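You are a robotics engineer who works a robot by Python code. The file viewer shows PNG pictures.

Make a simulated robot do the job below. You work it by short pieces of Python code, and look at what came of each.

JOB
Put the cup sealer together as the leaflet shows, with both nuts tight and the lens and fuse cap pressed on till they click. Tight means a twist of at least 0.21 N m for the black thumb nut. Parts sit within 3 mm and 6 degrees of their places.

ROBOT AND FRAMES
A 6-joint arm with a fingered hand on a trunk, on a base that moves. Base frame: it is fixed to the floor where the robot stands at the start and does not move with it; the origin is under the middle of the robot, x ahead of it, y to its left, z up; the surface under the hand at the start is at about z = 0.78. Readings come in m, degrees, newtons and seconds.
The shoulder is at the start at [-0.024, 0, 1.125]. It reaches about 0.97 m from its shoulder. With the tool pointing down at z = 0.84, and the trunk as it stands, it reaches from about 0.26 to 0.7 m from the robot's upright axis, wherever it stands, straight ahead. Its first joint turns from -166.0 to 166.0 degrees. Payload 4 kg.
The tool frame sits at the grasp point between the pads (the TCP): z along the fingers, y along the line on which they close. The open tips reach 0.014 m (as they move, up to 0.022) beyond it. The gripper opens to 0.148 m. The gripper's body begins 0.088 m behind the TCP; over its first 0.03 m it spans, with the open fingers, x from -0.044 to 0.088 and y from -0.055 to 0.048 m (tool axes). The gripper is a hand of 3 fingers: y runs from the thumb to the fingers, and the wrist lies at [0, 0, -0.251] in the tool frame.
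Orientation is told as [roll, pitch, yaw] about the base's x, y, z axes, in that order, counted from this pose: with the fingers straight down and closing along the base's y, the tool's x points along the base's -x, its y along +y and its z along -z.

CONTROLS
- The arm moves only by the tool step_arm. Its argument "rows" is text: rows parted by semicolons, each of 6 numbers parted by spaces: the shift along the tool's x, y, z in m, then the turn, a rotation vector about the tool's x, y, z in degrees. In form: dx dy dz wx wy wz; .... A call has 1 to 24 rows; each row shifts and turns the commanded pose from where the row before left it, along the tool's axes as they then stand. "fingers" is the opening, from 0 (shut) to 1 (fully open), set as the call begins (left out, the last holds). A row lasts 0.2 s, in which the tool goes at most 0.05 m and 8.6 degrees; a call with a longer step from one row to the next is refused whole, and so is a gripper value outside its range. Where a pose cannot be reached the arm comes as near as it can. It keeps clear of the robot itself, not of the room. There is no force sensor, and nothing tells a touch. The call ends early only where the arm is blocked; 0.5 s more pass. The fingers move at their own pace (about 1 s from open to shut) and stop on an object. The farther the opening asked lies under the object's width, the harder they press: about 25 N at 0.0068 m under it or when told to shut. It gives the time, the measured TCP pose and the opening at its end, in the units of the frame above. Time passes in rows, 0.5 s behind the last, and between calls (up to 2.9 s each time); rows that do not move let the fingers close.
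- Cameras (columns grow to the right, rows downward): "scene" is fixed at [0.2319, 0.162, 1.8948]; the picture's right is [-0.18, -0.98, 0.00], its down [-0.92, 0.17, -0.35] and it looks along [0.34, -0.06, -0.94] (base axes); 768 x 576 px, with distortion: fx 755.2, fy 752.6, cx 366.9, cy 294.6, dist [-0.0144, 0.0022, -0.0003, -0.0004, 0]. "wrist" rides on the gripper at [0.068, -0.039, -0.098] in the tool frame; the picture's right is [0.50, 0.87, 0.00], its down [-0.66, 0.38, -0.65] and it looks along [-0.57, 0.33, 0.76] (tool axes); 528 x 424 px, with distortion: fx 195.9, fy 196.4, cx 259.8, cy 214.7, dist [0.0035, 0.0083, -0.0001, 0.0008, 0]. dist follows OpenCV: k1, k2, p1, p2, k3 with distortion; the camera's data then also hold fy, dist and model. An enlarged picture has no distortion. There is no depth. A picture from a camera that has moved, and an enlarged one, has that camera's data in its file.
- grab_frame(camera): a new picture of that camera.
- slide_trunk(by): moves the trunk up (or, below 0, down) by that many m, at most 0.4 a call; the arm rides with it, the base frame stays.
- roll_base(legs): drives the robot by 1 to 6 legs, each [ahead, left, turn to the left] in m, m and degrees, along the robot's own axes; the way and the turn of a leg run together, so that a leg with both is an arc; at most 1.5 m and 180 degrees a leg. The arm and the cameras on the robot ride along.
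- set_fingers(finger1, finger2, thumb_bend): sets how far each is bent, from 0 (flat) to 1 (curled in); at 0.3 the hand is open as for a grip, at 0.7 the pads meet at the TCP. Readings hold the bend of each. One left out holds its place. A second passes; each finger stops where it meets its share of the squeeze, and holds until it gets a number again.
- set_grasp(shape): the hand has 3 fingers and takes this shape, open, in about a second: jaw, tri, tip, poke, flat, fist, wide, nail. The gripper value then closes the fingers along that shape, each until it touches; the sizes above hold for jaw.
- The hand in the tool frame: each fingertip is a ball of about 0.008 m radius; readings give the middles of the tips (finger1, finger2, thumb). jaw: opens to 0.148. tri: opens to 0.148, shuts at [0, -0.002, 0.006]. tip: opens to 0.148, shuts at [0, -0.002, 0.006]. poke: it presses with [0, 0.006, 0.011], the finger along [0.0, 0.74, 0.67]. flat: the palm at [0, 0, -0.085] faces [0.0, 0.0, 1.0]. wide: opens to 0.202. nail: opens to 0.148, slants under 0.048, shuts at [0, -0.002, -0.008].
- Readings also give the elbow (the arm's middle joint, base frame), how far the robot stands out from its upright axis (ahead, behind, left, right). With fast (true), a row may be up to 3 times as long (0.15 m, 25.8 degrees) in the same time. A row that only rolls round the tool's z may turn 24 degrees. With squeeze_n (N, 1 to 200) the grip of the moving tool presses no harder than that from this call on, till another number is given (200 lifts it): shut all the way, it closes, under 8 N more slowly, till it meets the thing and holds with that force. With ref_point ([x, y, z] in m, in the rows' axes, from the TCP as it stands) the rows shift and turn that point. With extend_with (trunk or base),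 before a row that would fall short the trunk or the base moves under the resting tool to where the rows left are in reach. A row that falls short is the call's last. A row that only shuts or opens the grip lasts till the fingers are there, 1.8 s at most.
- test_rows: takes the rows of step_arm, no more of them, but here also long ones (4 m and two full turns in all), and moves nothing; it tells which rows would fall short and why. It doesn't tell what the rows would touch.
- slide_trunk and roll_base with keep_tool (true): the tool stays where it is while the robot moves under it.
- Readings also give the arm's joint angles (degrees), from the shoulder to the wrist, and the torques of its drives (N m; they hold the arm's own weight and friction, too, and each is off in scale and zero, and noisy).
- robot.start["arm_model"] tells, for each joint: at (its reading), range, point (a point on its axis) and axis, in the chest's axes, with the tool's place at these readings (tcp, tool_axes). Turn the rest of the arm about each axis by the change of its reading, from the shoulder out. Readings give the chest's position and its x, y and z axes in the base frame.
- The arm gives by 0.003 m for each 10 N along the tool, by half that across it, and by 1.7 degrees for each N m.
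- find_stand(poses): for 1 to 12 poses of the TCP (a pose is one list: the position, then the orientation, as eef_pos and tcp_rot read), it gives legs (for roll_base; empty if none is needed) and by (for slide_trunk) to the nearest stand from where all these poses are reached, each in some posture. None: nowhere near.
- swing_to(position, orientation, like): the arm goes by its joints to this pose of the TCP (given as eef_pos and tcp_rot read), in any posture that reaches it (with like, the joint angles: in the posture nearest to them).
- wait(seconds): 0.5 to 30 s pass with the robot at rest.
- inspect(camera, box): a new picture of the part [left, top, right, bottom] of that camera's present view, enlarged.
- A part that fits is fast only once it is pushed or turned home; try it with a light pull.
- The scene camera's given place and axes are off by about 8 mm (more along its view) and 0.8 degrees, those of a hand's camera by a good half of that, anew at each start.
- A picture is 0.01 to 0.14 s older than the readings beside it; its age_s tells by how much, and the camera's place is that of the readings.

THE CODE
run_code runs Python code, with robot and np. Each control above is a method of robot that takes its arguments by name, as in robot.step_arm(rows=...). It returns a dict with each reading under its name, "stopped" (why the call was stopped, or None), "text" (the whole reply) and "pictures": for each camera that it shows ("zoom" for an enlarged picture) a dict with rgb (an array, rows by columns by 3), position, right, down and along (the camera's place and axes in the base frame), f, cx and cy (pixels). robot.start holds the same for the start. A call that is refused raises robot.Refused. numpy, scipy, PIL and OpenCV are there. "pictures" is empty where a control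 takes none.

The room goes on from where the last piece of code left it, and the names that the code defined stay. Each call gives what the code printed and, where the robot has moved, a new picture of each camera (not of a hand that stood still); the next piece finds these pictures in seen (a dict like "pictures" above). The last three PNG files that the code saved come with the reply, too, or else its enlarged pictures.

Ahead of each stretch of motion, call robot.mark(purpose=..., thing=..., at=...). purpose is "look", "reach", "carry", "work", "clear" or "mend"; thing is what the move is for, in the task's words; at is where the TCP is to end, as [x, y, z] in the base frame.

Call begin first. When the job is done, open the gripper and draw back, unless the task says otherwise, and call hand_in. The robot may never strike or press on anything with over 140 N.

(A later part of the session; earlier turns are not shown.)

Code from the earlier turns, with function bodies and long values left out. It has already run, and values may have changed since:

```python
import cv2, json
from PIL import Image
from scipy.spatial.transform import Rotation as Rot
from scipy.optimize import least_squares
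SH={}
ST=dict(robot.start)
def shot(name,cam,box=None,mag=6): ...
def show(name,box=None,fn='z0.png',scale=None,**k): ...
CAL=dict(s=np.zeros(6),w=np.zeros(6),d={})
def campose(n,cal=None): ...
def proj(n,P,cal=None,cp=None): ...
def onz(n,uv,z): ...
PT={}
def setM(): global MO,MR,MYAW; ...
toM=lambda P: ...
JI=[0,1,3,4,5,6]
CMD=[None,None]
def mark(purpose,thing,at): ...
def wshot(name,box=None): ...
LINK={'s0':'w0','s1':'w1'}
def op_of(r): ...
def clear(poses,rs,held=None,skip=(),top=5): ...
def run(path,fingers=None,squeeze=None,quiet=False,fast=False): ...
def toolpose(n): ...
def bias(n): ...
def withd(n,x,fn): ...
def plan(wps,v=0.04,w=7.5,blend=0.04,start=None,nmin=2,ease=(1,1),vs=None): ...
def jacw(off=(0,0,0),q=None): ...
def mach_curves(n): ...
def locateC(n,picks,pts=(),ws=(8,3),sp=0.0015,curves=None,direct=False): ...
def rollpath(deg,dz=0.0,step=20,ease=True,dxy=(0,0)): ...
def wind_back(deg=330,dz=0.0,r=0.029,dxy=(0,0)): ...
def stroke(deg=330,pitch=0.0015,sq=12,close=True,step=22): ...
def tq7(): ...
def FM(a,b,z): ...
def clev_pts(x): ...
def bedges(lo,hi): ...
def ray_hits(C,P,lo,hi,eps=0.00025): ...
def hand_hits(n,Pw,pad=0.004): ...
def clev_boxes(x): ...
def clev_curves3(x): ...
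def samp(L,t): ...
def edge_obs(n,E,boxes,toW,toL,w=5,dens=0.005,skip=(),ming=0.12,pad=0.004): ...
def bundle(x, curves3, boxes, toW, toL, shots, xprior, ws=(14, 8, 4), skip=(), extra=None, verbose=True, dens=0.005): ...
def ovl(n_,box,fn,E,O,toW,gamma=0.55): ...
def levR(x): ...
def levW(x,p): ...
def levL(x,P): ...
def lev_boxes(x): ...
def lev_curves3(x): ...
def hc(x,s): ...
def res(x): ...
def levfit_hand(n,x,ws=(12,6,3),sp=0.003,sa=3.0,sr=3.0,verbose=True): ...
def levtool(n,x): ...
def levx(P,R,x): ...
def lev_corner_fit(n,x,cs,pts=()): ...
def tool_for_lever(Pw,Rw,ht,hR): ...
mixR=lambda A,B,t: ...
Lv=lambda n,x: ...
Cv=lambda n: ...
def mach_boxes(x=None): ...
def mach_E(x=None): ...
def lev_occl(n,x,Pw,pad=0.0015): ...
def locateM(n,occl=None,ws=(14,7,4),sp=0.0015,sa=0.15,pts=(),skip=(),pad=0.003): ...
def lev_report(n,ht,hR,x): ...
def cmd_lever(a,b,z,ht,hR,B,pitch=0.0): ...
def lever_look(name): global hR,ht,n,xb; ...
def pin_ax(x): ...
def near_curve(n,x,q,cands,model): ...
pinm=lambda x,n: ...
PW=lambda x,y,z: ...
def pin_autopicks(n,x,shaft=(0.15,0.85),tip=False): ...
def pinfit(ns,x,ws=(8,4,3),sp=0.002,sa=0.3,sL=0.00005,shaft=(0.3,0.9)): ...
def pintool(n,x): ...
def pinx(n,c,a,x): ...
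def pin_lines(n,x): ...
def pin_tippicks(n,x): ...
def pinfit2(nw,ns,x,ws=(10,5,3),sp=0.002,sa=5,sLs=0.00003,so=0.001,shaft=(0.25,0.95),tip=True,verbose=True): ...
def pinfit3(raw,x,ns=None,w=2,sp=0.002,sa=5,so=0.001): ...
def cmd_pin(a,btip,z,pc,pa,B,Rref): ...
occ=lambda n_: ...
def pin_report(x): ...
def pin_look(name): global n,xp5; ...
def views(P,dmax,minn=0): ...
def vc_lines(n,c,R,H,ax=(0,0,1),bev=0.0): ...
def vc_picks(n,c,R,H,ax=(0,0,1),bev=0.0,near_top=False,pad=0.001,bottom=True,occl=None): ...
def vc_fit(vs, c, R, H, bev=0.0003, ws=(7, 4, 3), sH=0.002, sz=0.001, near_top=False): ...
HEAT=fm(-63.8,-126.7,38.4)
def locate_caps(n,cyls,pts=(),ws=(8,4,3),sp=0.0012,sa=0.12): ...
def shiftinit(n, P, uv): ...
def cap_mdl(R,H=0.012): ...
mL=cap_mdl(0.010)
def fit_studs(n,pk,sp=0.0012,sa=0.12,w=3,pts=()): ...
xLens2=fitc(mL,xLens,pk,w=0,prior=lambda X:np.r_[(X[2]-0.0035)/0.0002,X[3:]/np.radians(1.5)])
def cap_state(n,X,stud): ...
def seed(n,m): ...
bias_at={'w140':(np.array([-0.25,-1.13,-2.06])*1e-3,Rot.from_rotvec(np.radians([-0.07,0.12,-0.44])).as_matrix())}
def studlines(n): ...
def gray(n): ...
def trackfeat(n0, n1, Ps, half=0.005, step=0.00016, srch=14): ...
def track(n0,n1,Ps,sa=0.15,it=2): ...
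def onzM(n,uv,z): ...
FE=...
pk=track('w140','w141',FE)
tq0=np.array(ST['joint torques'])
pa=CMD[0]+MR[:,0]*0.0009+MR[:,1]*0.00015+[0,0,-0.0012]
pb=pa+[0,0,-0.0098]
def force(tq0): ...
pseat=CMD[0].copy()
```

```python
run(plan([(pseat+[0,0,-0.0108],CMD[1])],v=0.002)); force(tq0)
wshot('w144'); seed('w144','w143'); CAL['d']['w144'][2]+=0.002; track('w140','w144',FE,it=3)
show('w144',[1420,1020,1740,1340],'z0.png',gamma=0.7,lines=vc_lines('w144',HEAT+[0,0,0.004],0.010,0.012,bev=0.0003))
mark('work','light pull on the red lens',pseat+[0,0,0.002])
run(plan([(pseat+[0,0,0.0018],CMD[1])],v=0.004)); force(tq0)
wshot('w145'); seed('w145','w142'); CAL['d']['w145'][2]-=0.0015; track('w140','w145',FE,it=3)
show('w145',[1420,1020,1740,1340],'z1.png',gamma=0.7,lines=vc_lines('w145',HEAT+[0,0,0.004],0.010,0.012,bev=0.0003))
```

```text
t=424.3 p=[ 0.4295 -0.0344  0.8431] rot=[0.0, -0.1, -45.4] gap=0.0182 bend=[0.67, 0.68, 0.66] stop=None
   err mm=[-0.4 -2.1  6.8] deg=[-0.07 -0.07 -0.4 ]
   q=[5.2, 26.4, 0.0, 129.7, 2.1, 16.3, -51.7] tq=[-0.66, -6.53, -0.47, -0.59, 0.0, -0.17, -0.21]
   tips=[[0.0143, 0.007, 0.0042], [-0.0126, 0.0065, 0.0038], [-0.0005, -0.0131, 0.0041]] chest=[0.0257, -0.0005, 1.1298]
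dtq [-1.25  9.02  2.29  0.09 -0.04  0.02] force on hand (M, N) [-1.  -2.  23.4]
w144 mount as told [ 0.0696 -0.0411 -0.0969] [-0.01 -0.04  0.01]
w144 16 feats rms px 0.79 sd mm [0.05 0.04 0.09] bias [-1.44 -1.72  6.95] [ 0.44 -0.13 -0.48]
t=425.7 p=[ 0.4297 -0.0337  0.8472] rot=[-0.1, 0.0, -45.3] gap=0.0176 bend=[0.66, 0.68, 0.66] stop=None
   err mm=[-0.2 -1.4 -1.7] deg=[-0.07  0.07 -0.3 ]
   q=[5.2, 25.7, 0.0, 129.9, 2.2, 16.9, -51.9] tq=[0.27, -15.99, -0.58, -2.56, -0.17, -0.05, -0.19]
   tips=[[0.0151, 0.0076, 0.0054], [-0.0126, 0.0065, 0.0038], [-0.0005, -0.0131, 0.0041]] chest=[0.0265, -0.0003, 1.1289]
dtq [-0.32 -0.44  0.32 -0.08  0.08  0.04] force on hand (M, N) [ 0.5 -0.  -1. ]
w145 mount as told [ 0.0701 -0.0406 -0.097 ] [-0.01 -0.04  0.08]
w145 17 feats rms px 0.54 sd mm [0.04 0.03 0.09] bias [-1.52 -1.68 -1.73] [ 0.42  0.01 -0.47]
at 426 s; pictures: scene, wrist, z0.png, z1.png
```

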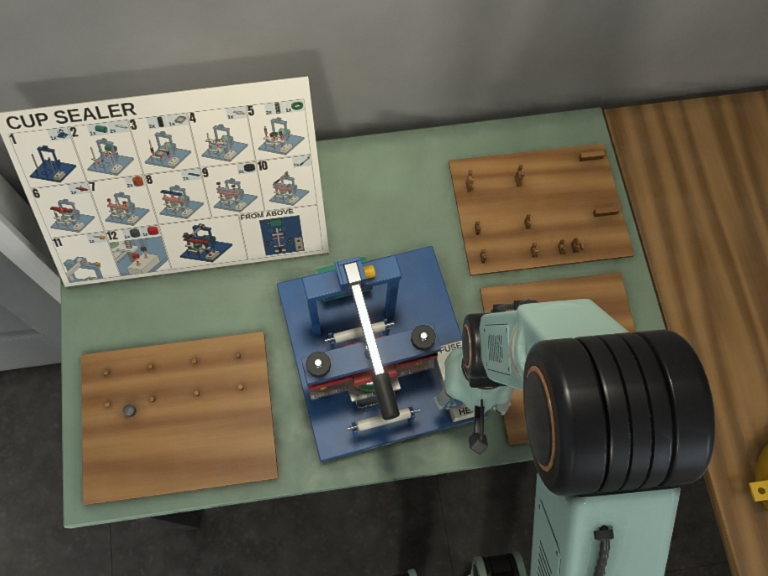

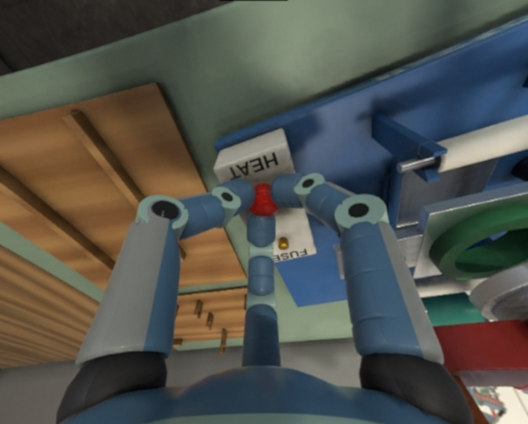

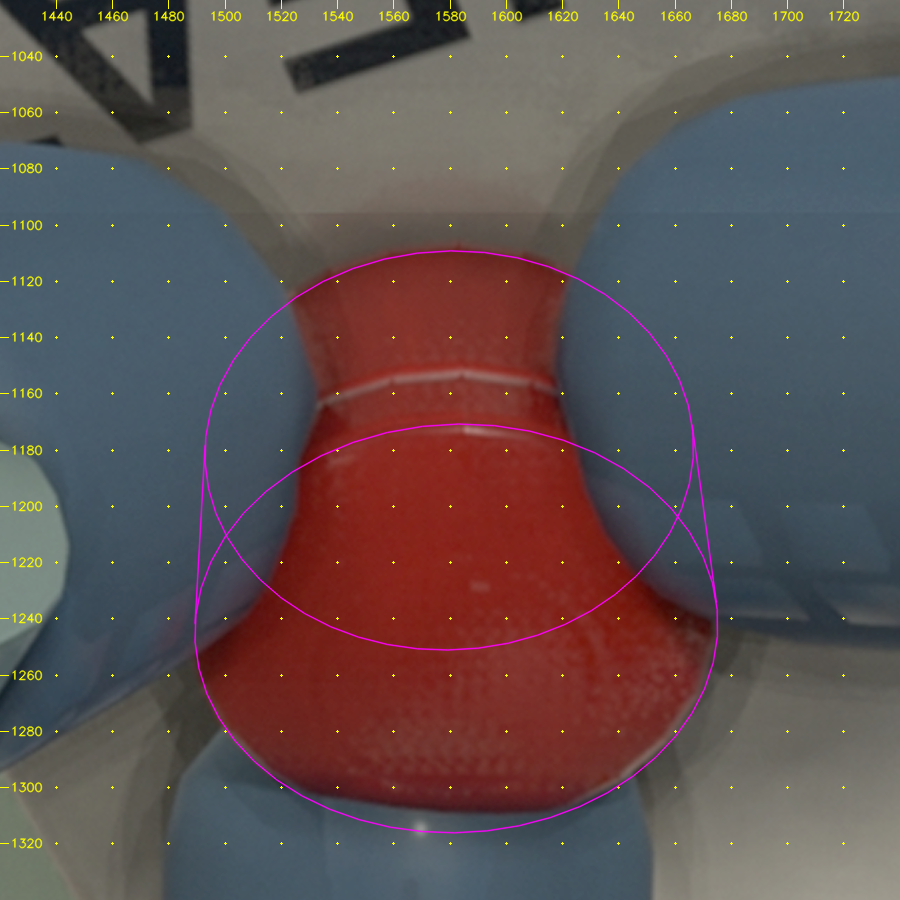

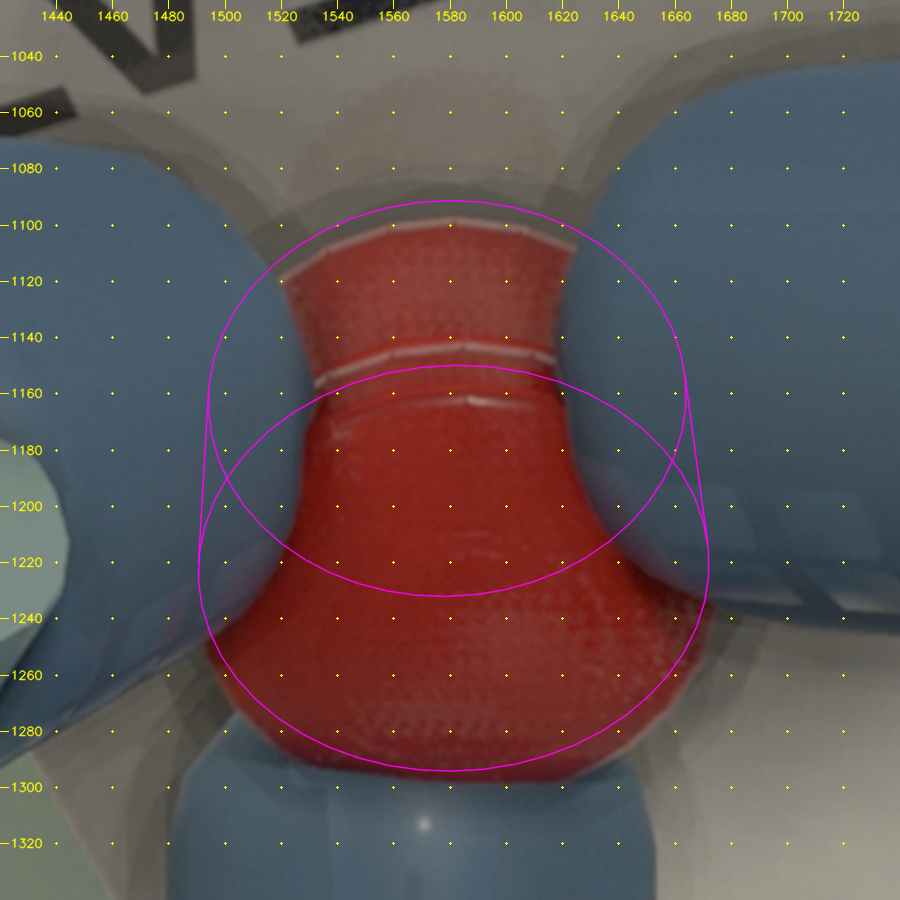

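```python
def rectify(n,z,c,half=0.022,step=0.00005,gamma=0.7):
    ar=np.arange(-half,half,step); A,Bm=np.meshgrid(ar,ar)
    W=np.array([c[0],c[1],MO[2]+z*1e-3])+(-A[...,None])*MR[:,1]+(-Bm[...,None])*MR[:,0]
    uv=proj(n,W.reshape(-1,3)).reshape(len(ar),len(ar),2).astype(np.float32)
    o=cv2.remap(SH[n]['img'],uv[...,0],uv[...,1],cv2.INTER_CUBIC)
    return np.clip(255*(o/255.)**gamma,0,255).astype(np.uint8)
def edge_profile(n,z,R_,c,az,rr):
    # colour along radial lines (on plane z) about the azimuth that faces the camera
    C=campose(n)[0]; a0=np.arctan2(*(C-c)[1::-1]); o=[]
    for a in a0+np.radians(az):
        P=np.array([c[0],c[1],MO[2]+z*1e-3])+np.outer(rr,[np.cos(a),np.sin(a),0]); uv=proj(n,P).astype(np.float32)
        o.append(cv2.remap(SH[n]['img'].astype(np.float32),uv[None,:,0],uv[None,:,1],cv2.INTER_LINEAR)[0])
    return np.mean(o,0)
rr=np.arange(-0.004,0.018,0.00005)
for n in ('w142','w143','w144','w145'):
    pr=edge_profile(n,30.4,0.01,HEAT,np.linspace(-12,12,9),rr); red=(pr[:,0]-pr[:,1])/(pr[:,0]+pr[:,1]); g=np.gradient(cv2.GaussianBlur(red[:,None],(0,0),3).ravel())
    k=(rr>0.007)&(rr<0.012); e=rr[k][g[k].argmin()]
    k=(rr>0.001)&(rr<0.006); s=rr[k][cv2.GaussianBlur(pr[:,1][:,None],(0,0),2).ravel()[k].argmax()]
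    print(n,'bottom edge r %.2f seam r %.2f'%(e*1e3,s*1e3),'TCP z %.2f'%(toM(toolpose(n)[0])[2]*1e3),'tips',SH[n]['st']['fingertips'])
ims=[rectify(n,30.4,HEAT,half=0.028,step=0.0001) for n in ('w142','w143','w144','w145')]
Image.fromarray(np.vstack([np.hstack(ims[:2]),np.hstack(ims[2:])])).save('z0.png')
```

```text
w142 bottom edge r 10.15 seam r 4.65 TCP z 45.64 tips [[0.0136, 0.0083, 0.005], [-0.0116, 0.0081, 0.0048], [0.0003, -0.0133, 0.005]]
w143 bottom edge r 10.10 seam r 4.20 TCP z 43.34 tips [[0.0144, 0.0079, 0.0042], [-0.0126, 0.0065, 0.0038], [-0.0005, -0.0131, 0.0041]]
w144 bottom edge r 10.10 seam r 4.25 TCP z 43.13 tips [[0.0143, 0.007, 0.0042], [-0.0126, 0.0065, 0.0038], [-0.0005, -0.0131, 0.0041]]
w145 bottom edge r 8.80 seam r 3.05 TCP z 47.06 tips [[0.0151, 0.0076, 0.0054], [-0.0126, 0.0065, 0.0038], [-0.0005, -0.0131, 0.0041]]
at 426 s; pictures: z0.png
```

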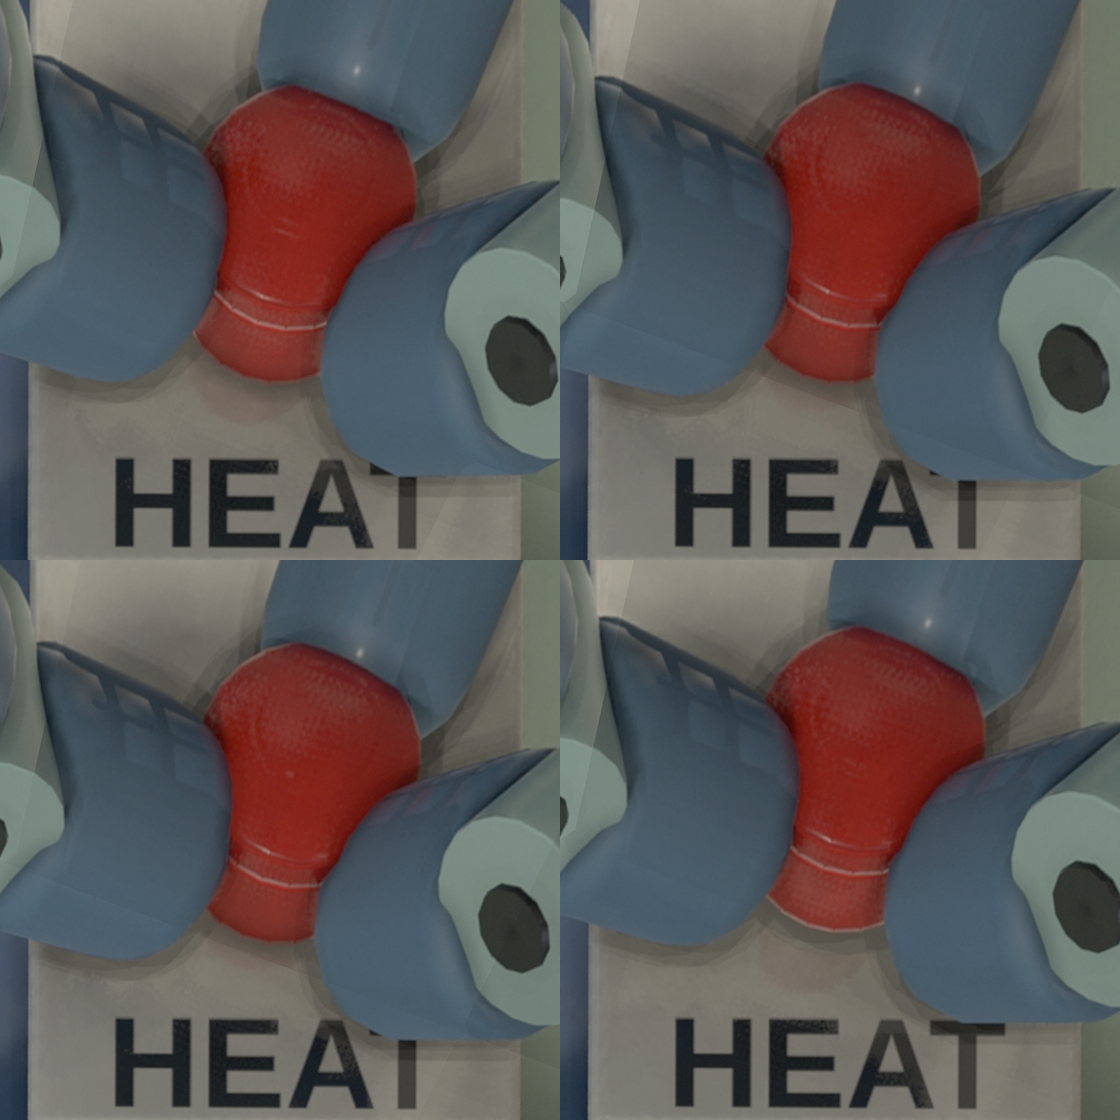

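```python
mark('work','red lens: lift clear and seat again',pseat)
pu=pseat+[0,0,0.0105]
path=plan([(pu,CMD[1])],v=0.006); path+=plan([(pseat+[0.0001,0.0002,-0.0006],CMD[1])],v=0.004,start=(pu,CMD[1]))
print(len(path)); run(path); force(tq0)
wshot('w146'); seed('w146','w142'); track('w140','w146',FE)
def cap_edges(n,stud,R_,z=30.4):
    rr=np.arange(-0.006,0.018,0.00005)
    pr=edge_profile(n,z,R_,stud,np.linspace(-12,12,9),rr); red=(pr[:,0]-pr[:,1])/(pr[:,0]+pr[:,1]); g=np.gradient(cv2.GaussianBlur(red[:,None],(0,0),3).ravel())
    k=(rr>R_-0.004)&(rr<R_+0.002); e=rr[k][g[k].argmin()]
    k=(rr>R_-0.009)&(rr<R_-0.004); s=rr[k][cv2.GaussianBlur(pr[:,1][:,None],(0,0),2).ravel()[k].argmax()]
    print(n,'bottom edge r %.2f seam r %.2f'%(e*1e3,s*1e3),'TCP (M)',(toM(toolpose(n)[0])*1e3).round(2))
cap_edges('w146',HEAT,0.010)
show('w146',[1420,1020,1740,1340],'z1.png',gamma=0.7,lines=vc_lines('w146',HEAT+[0,0,0.004],0.010,0.012,bev=0.0003))
```

```text
8
t=427.6 p=[ 0.4297 -0.0337  0.8459] rot=[-0.1, 0.0, -45.3] gap=0.0176 bend=[0.66, 0.68, 0.66] stop=None
   err mm=[-0.3 -1.6 -0.6] deg=[-0.07  0.07 -0.3 ]
   q=[5.2, 26.0, 0.0, 129.8, 2.2, 16.6, -51.8] tq=[0.31, -15.23, -0.37, -2.76, 0.02, -0.12, -0.24]
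   tips=[[0.0141, 0.007, 0.0054], [-0.012, 0.0073, 0.0055], [-0.0005, -0.0131, 0.0041]] chest=[0.0266, -0.0005, 1.1289]
dtq [-0.28  0.32  0.12  0.11  0.01 -0.01] force on hand (M, N) [-0.2 -1.   0.9]
w146 mount as told [ 0.0703 -0.0401 -0.0971] [-0.05  0.07  0.14]
w146 17 feats rms px 0.64 sd mm [0.04 0.03 0.09] bias [-1.62 -1.63 -1.33] [ 0.44  0.02 -0.49]
w146 bottom edge r 9.85 seam r 4.05 TCP (M) [ -64.76 -127.98   45.06]
at 428 s; pictures: scene, wrist, z1.png
```

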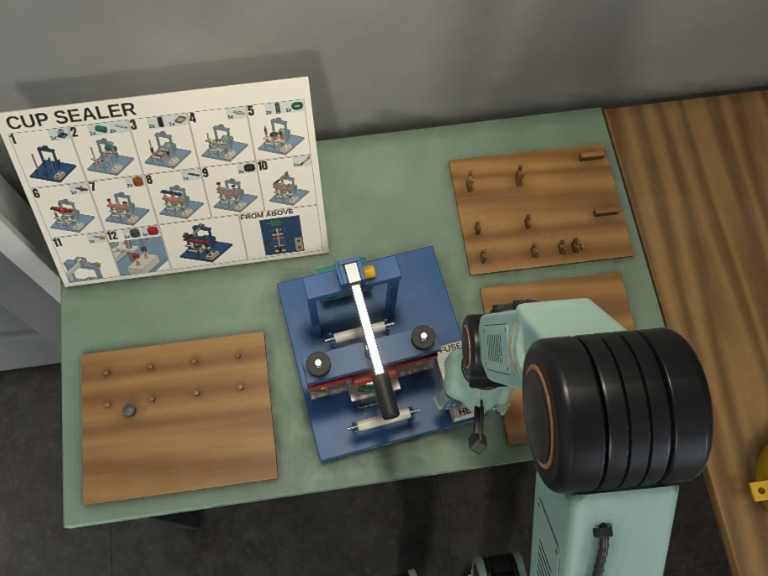

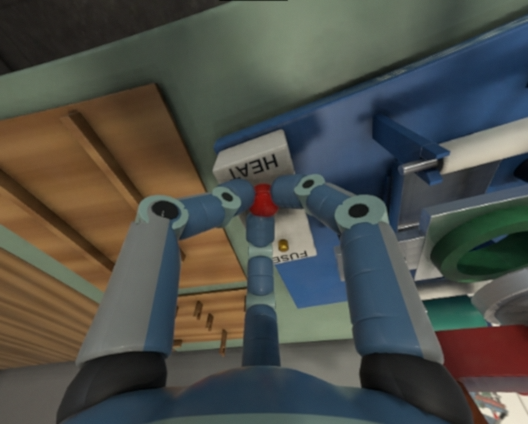

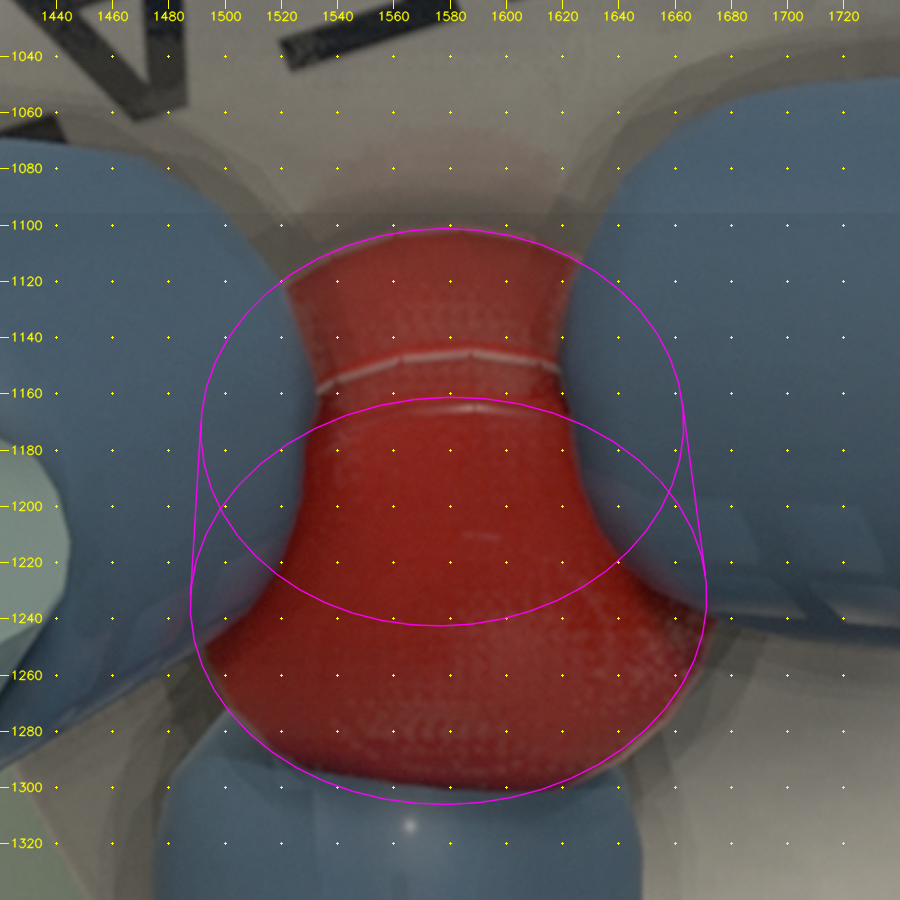

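```python
tp,tR=toolpose('w146'); pc=CMD[0]+(HEAT+[0,0,0.004]-tp)   # command that would put the TCP on the lens top
pa=pc+[0,0,0.0175]
mark('reach','top of the red lens',pa)
path=[tuple(CMD)]+plan([(pa,CMD[1])],v=0.008)
run(path,fingers=op_of(0.022),squeeze=25)
wshot('w147'); seed('w147','w146'); track('w140','w147',FE); cap_edges('w147',HEAT,0.010)
show('w147',[1400,960,1760,1320],'z0.png',gamma=0.7,lines=vc_lines('w147',HEAT+[0,0,0.004],0.010,0.012,bev=0.0003))
show('w147',[1400,960,1760,1320],'z1.png',gamma=0.7)
```

```text
t=429.5 p=[ 0.4316 -0.0319  0.8605] rot=[-0.1, 0.0, -45.3] gap=0.0272 bend=[0.63, 0.62, 0.63] stop=None
   err mm=[ 0.8 -1.2 -0.8] deg=[-0.07  0.07 -0.3 ]
   q=[5.0, 23.8, 0.0, 129.8, 1.9, 18.9, -51.3] tq=[1.13, -15.27, -0.49, -3.43, -0.1, -0.04, -0.24]
   tips=[[0.0191, 0.0114, 0.0057], [-0.0188, 0.012, 0.0061], [0.0005, -0.0203, 0.0058]] chest=[0.0267, -0.0004, 1.1289]
w147 mount as told [ 0.0695 -0.0397 -0.0972] [-0.09  0.09 -0.01]
w147 19 feats rms px 0.31 sd mm [0.04 0.04 0.09] bias [-1.16 -1.74 -1.42] [ 0.07  0.02 -0.42]
w147 bottom edge r 10.15 seam r 5.15 TCP (M) [ -63.35 -126.84   59.81]
at 430 s; pictures: scene, wrist, z0.png, z1.png
```

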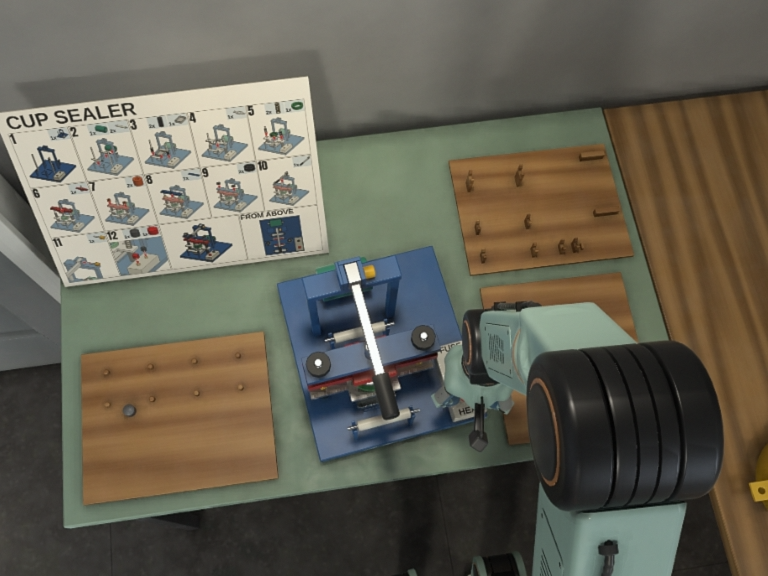

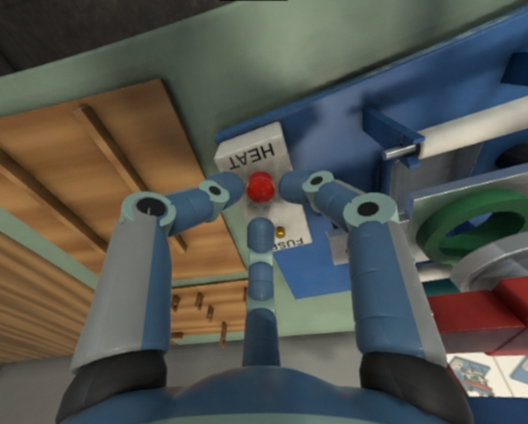

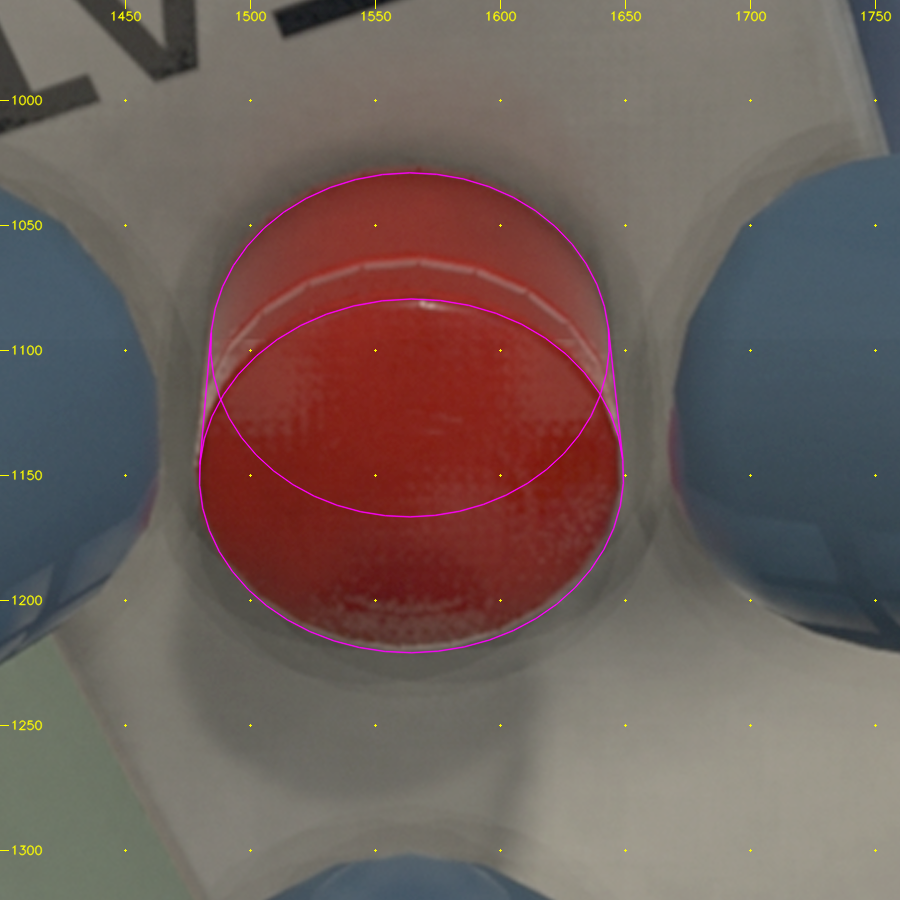

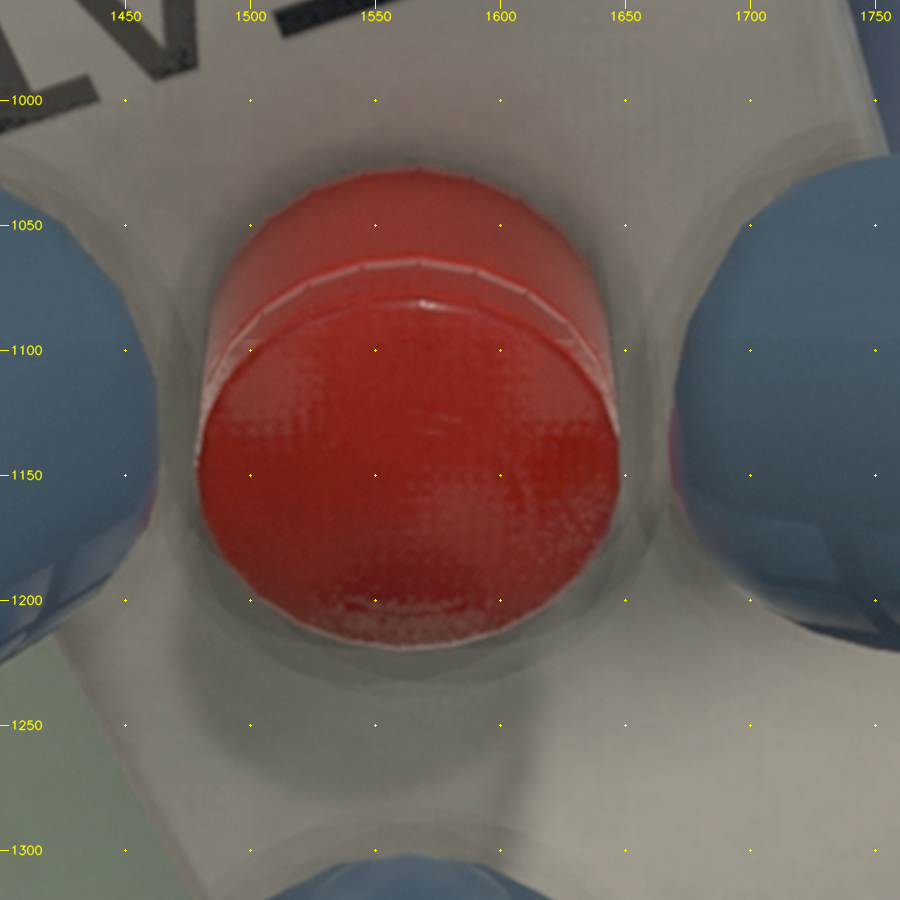

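```python
tq1=np.array(ST['joint torques'])
p147=CMD[0].copy()
pp=p147+[-0.0003,0.0001,-0.0175]
mark('work','press the red lens till it clicks',pc+[0,0,0.012])
run([tuple(CMD)]+plan([(pp,CMD[1])],v=0.0035),fingers=0,squeeze=25); force(tq0)
wshot('w148'); seed('w148','w147'); CAL['d']['w148'][2]+=0.011; track('w140','w148',FE,it=3); cap_edges('w148',HEAT,0.010)
show('w148',[1380,960,1780,1360],'z0.png',gamma=0.7,lines=vc_lines('w148',HEAT+[0,0,0.004],0.010,0.012,bev=0.0003))
```

```text
t=432.1 p=[ 0.4306 -0.0318  0.8595] rot=[0.0, -0.2, -45.4] gap=0.0038 bend=[0.7, 0.71, 0.69] stop=None
   err mm=[ 0.1 -1.2 15.7] deg=[-0.14 -0.14 -0.4 ]
   q=[4.7, 24.3, 0.0, 129.6, 1.7, 18.4, -50.9] tq=[0.27, 2.62, -0.33, 2.07, -0.17, -0.73, -0.2]
   tips=[[0.0072, 0.0039, 0.0049], [-0.0071, 0.0039, 0.0054], [-0.0005, -0.0072, 0.0044]] chest=[0.0266, 0.0, 1.1301]
dtq [-0.32 18.17  4.95 -0.08 -0.6   0.03] force on hand (M, N) [-2.8  0.8 48.8]
w148 mount as told [ 0.0703 -0.0397 -0.0956] [ 0.02  0.   -0.07]
Traceback (most recent call last):
  File "code312", line 34, in res
    def res(d): return np.r_[(withd(n1,d,lambda: proj(n1,P))-U).ravel()/0.5,(d[:3]-dref[:3])/0.003,(d[3:]-dref[3:])/np.radians(sa)]
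                              ~~~~~^^^^^^^^^^^^^^^^^^^^^^^^^
  File "code50", line 5, in withd
    try: return fn()
                ~~^^
  File "code312", line 34, in <lambda>
    def res(d): return np.r_[(withd(n1,d,lambda: proj(n1,P))-U).ravel()/0.5,(d[:3]-dref[:3])/0.003,(d[3:]-dref[3:])/np.radians(sa)]
                                                 ~~~~^^^^^^
  File "code14", line 13, in proj
    s=SH[n]; C,R=cp or campose(n,cal); q=(np.asarray(P,float)-C)@R
                                          ~~~~~~~~~~~~~~~~~~~^~
ValueError: operands could not be broadcast together with shapes (0,) (3,)
at 432 s; pictures: scene, wrist, 5596_zoom.png, 5597_zoom.png, 5598_zoom.png
```

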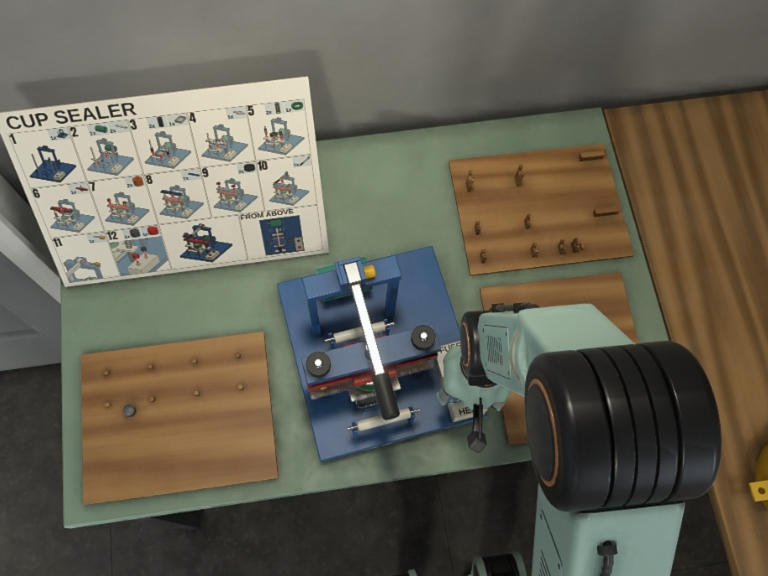

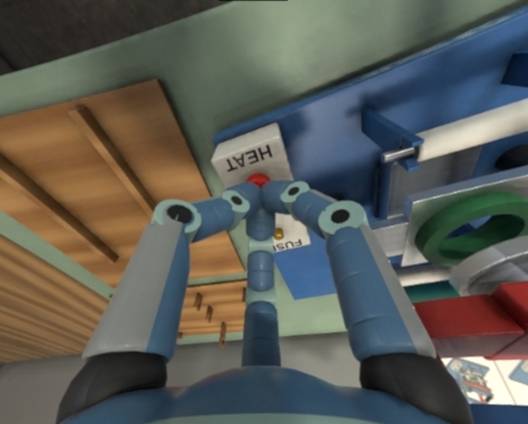

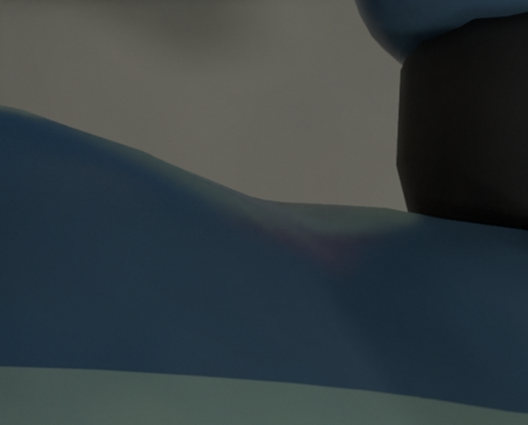

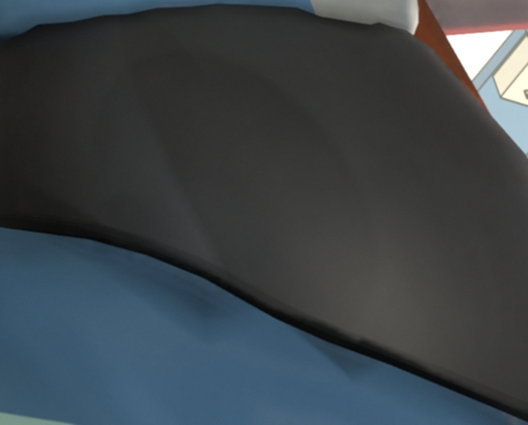

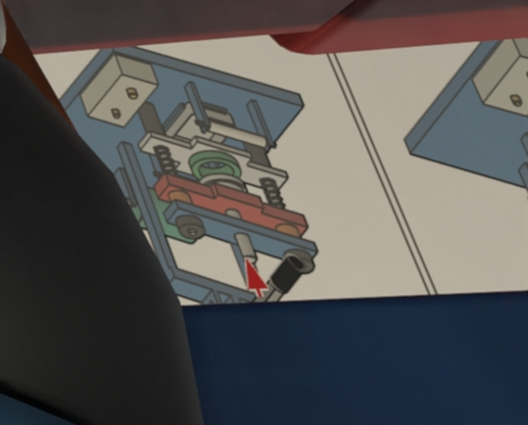

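```python
seed('w148','w147'); CAL['d']['w148'][2]+=0.0165; track('w140','w148',FE,it=3); cap_edges('w148',HEAT,0.010)
show('w148',[1340,960,1780,1400],'z0.png',gamma=0.7,lines=vc_lines('w148',HEAT+[0,0,0.004],0.010,0.012,bev=0.0003))
show('w148',[1340,960,1780,1400],'z1.png',gamma=0.7)
tp,tR=toolpose('w148'); clear([(tp,tR)],0.008,skip=('box',))
shot('s148','scene',[400,300,540,460]); LINK['s148']='w148'
show('s148',[2400,1800,3240,2760],'z2.png',gamma=0.8)
```

```text
w148 18 feats rms px 0.34 sd mm [0.04 0.04 0.09] bias [-0.89 -0.27 14.12] [ 0.06 -0.23 -0.42]
w148 bottom edge r 10.15 seam r 2.65 TCP (M) [ -63.25 -125.28   57.84]
clear: [('bar', np.float64(7.8), 'body', 0), ('nutRm', np.float64(18.4), 'body', 0), ('spcRm', np.float64(23.1), 'body', 0), ('headW', np.float64(24.5), 'body', 0), ('postR', np.float64(29.4), 'body', 0)]
at 432 s; pictures: z0.png, z1.png, z2.png
```

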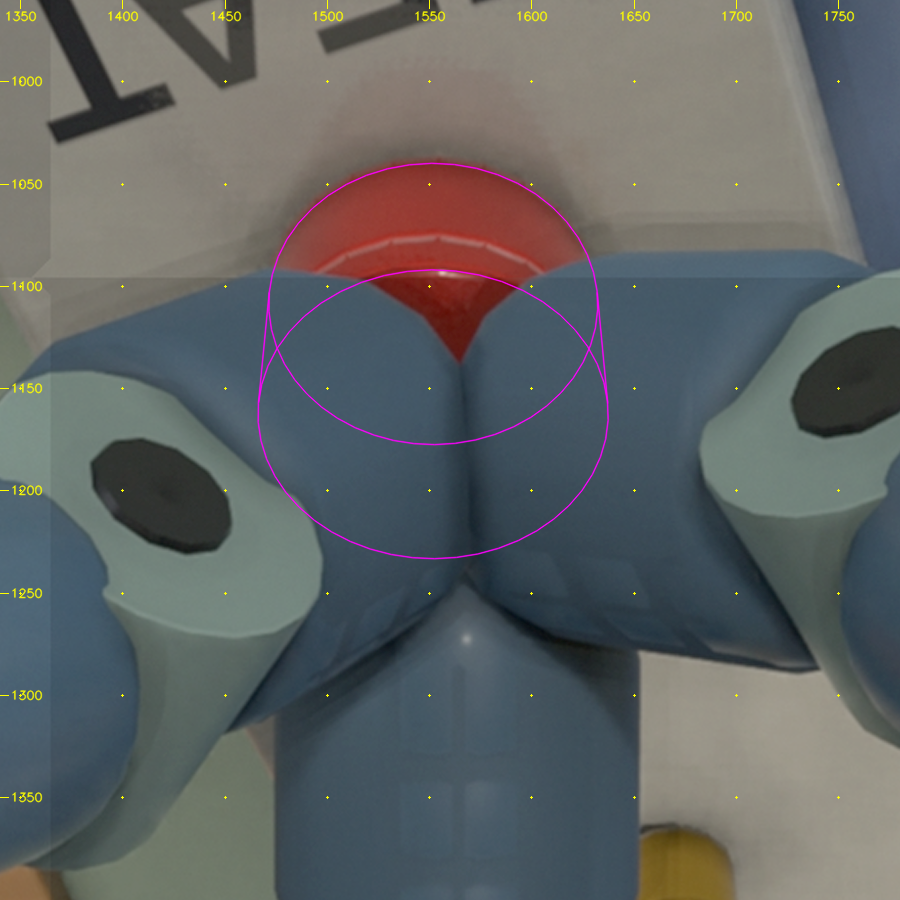

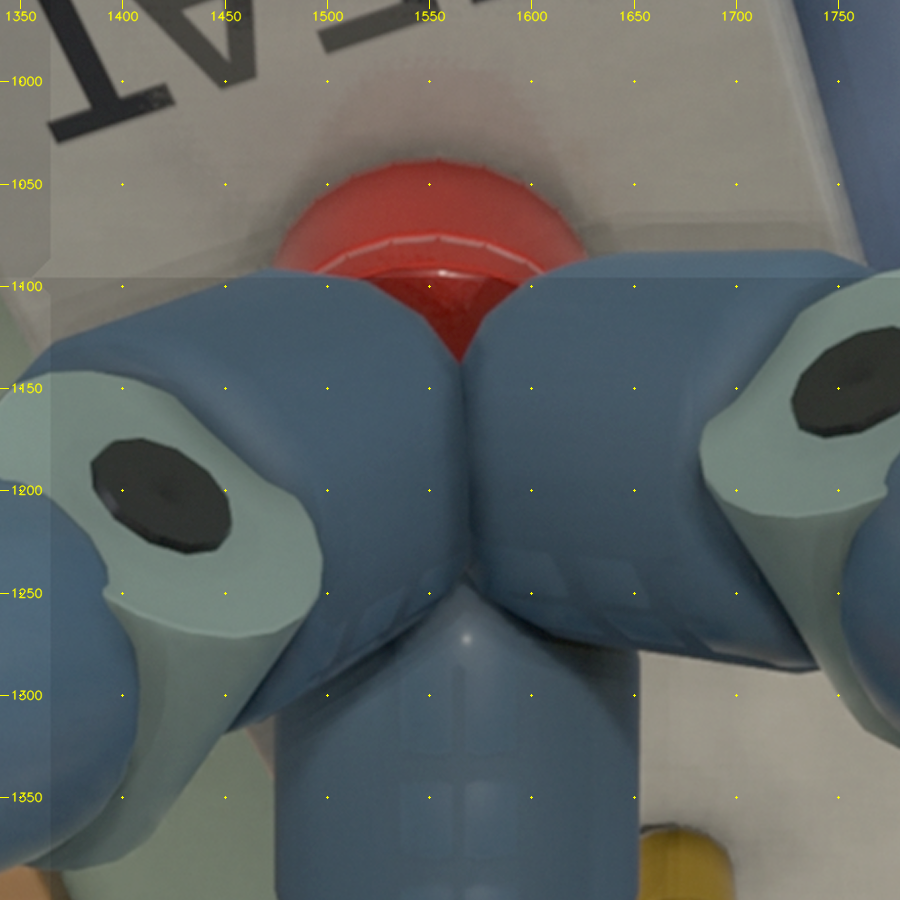

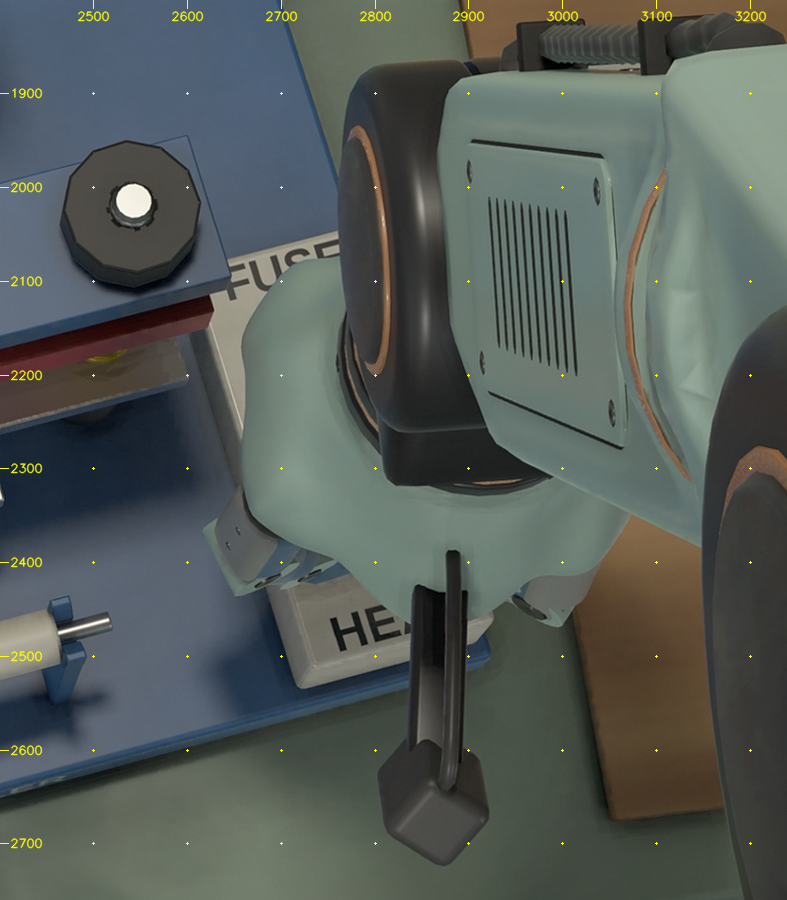

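```python
def views(P,maxn=8,dmax=0.45):
    o=[]
    for n,s in SH.items():
        if s['cam']!='wrist' or 'img' not in s or s['img'] is None: continue
        try: C,Rc=campose(n)
        except Exception: continue
        v=P-C; d=np.linalg.norm(v)
        if (v@Rc[:,2])<=0 or d>dmax: continue
        q=np.ravel(proj(n,P))
        if not(80<q[0]<3080 and 80<q[1]<2460) or s['img'][int(q[1]),int(q[0])].sum()==0: continue
        if hand_hits(n,P[None],pad=0.006)[0]: continue
        o.append((np.degrees(np.arccos(-v[2]/d)),d,n,q))
    return sorted(o,key=lambda x:-x[0])[:maxn]
V=[v for v in views(PT['lens'],60) if int(''.join(c for c in v[2] if c.isdigit()) or 0)<137]
print([(round(a),round(d,2),n) for a,d,n,q in V[:30]])
ims=[]
for a,d,n,q in V[:9]:
    h=int(0.022*1175/ (campose(n)[1][:,2]@(PT['lens']-campose(n)[0])))
    ims.append(cv2.resize(show(n,[q[0]-h,q[1]-h,q[0]+h,q[1]+h],None,grid=False,gamma=0.7),(340,340)))
while len(ims)%3: ims.append(ims[0]*0)
Image.fromarray(np.vstack([np.hstack(ims[i:i+3]) for i in range(0,len(ims),3)])).save('z0.png')
```

```text
[(65, np.float64(0.42), 'w13'), (64, np.float64(0.4), 'w35'), (61, np.float64(0.21), 'w40'), (58, np.float64(0.4), 'w43'), (54, np.float64(0.33), 'w24'), (53, np.float64(0.23), 'w39'), (53, np.float64(0.43), 'w67'), (52, np.float64(0.43), 'w86'), (51, np.float64(0.44), 'w85'), (49, np.float64(0.38), 'w38'), (48, np.float64(0.19), 'w55'), (45, np.float64(0.38), 'w96'), (45, np.float64(0.15), 'w75'), (45, np.float64(0.41), 'w48'), (44, np.float64(0.41), 'w51'), (44, np.float64(0.41), 'w50'), (44, np.float64(0.41), 'w49'), (43, np.float64(0.41), 'w71'), (43, np.float64(0.41), 'w53'), (43, np.float64(0.41), 'w74'), (42, np.float64(0.43), 'w47'), (41, np.float64(0.43), 'w46'), (41, np.float64(0.21), 'w54'), (39,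 np.float64(0.43), 'w22'), (33, np.float64(0.15), 'w136'), (31, np.float64(0.15), 'w45'), (26, np.float64(0.18), 'w44'), (23, np.float64(0.15), 'w21'), (12, np.float64(0.15), 'w15')]
at 432 s; pictures: z0.png
```

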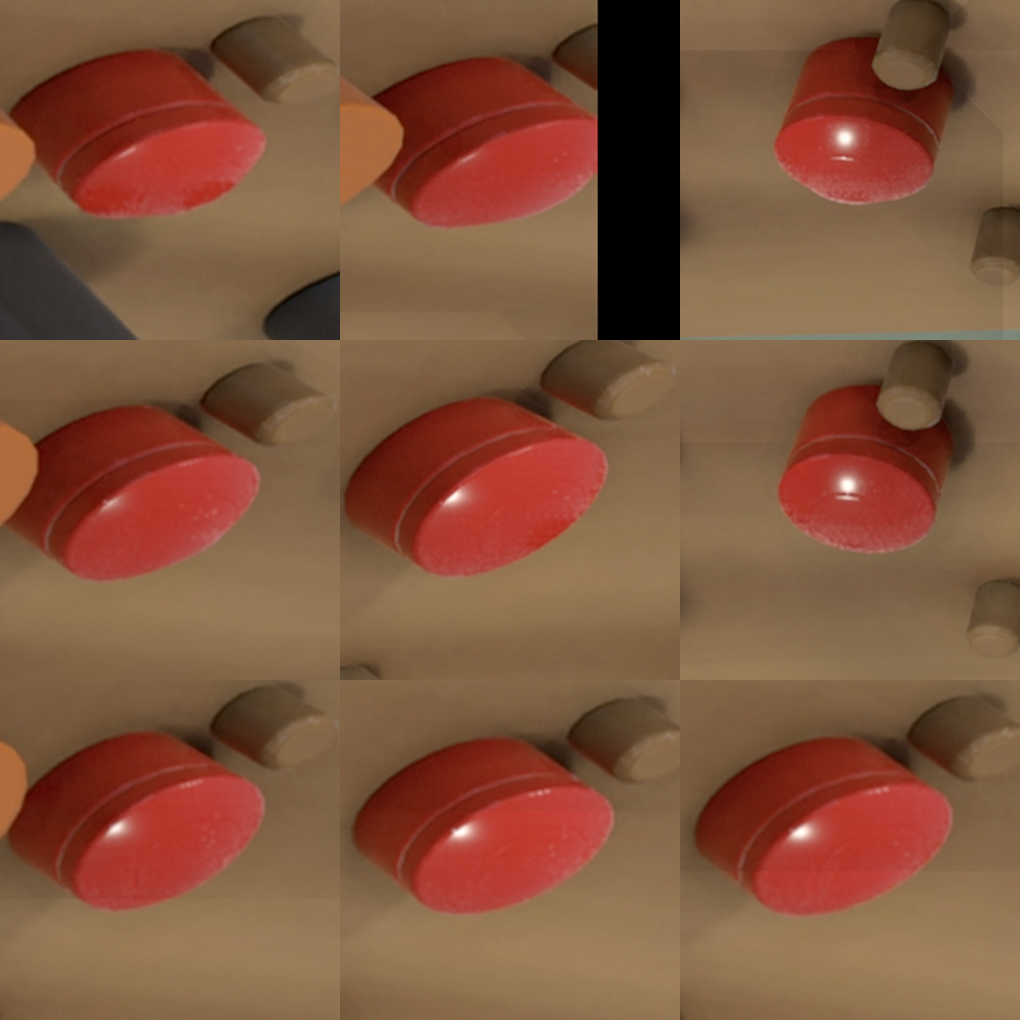

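```python
pu=p147+[-0.0003,0.0001,0.0005]
run(plan([(pu,CMD[1])],v=0.008),quiet=True)
pg=pu+[0,0,-0.0148]
mark('reach','red lens, for a light pull',pg)
run([tuple(CMD)]+plan([(pg,CMD[1])],v=0.007),fingers=op_of(0.022),squeeze=10); force(tq0)
wshot('w149'); seed('w149','w147'); track('w140','w149',FE,it=3); cap_edges('w149',HEAT,0.010)
show('w149',[1400,1000,1760,1360],'z0.png',gamma=0.7,lines=vc_lines('w149',HEAT+[0,0,0.004],0.010,0.012,bev=0.0003))
```

```text
t=435.5 p=[ 0.4301 -0.031   0.8453] rot=[-0.1, 0.0, -45.3] gap=0.0281 bend=[0.63, 0.63, 0.63] stop=None
   err mm=[-0.4 -0.4 -1.7] deg=[-0.07  0.07 -0.3 ]
   q=[4.8, 26.1, 0.0, 129.7, 2.0, 16.7, -51.3] tq=[0.8, -15.59, -0.33, -2.95, -0.09, -0.15, -0.21]
   tips=[[0.019, 0.0113, 0.006], [-0.0195, 0.0115, 0.0057], [-0.0002, -0.0226, 0.0064]] chest=[0.0271, -0.0001, 1.1285]
dtq [ 0.21 -0.04 -0.07  0.   -0.02  0.02] force on hand (M, N) [-0.   0.3 -0.1]
w149 mount as told [ 0.0694 -0.0402 -0.0976] [0.02 0.02 0.09]
w149 17 feats rms px 0.45 sd mm [0.04 0.03 0.09] bias [-1.18 -0.8  -1.75] [ 0.37  0.02 -0.46]
w149 bottom edge r 10.15 seam r 4.35 TCP (M) [ -63.58 -125.79   45.18]
at 435 s; pictures: scene, wrist, z0.png
```

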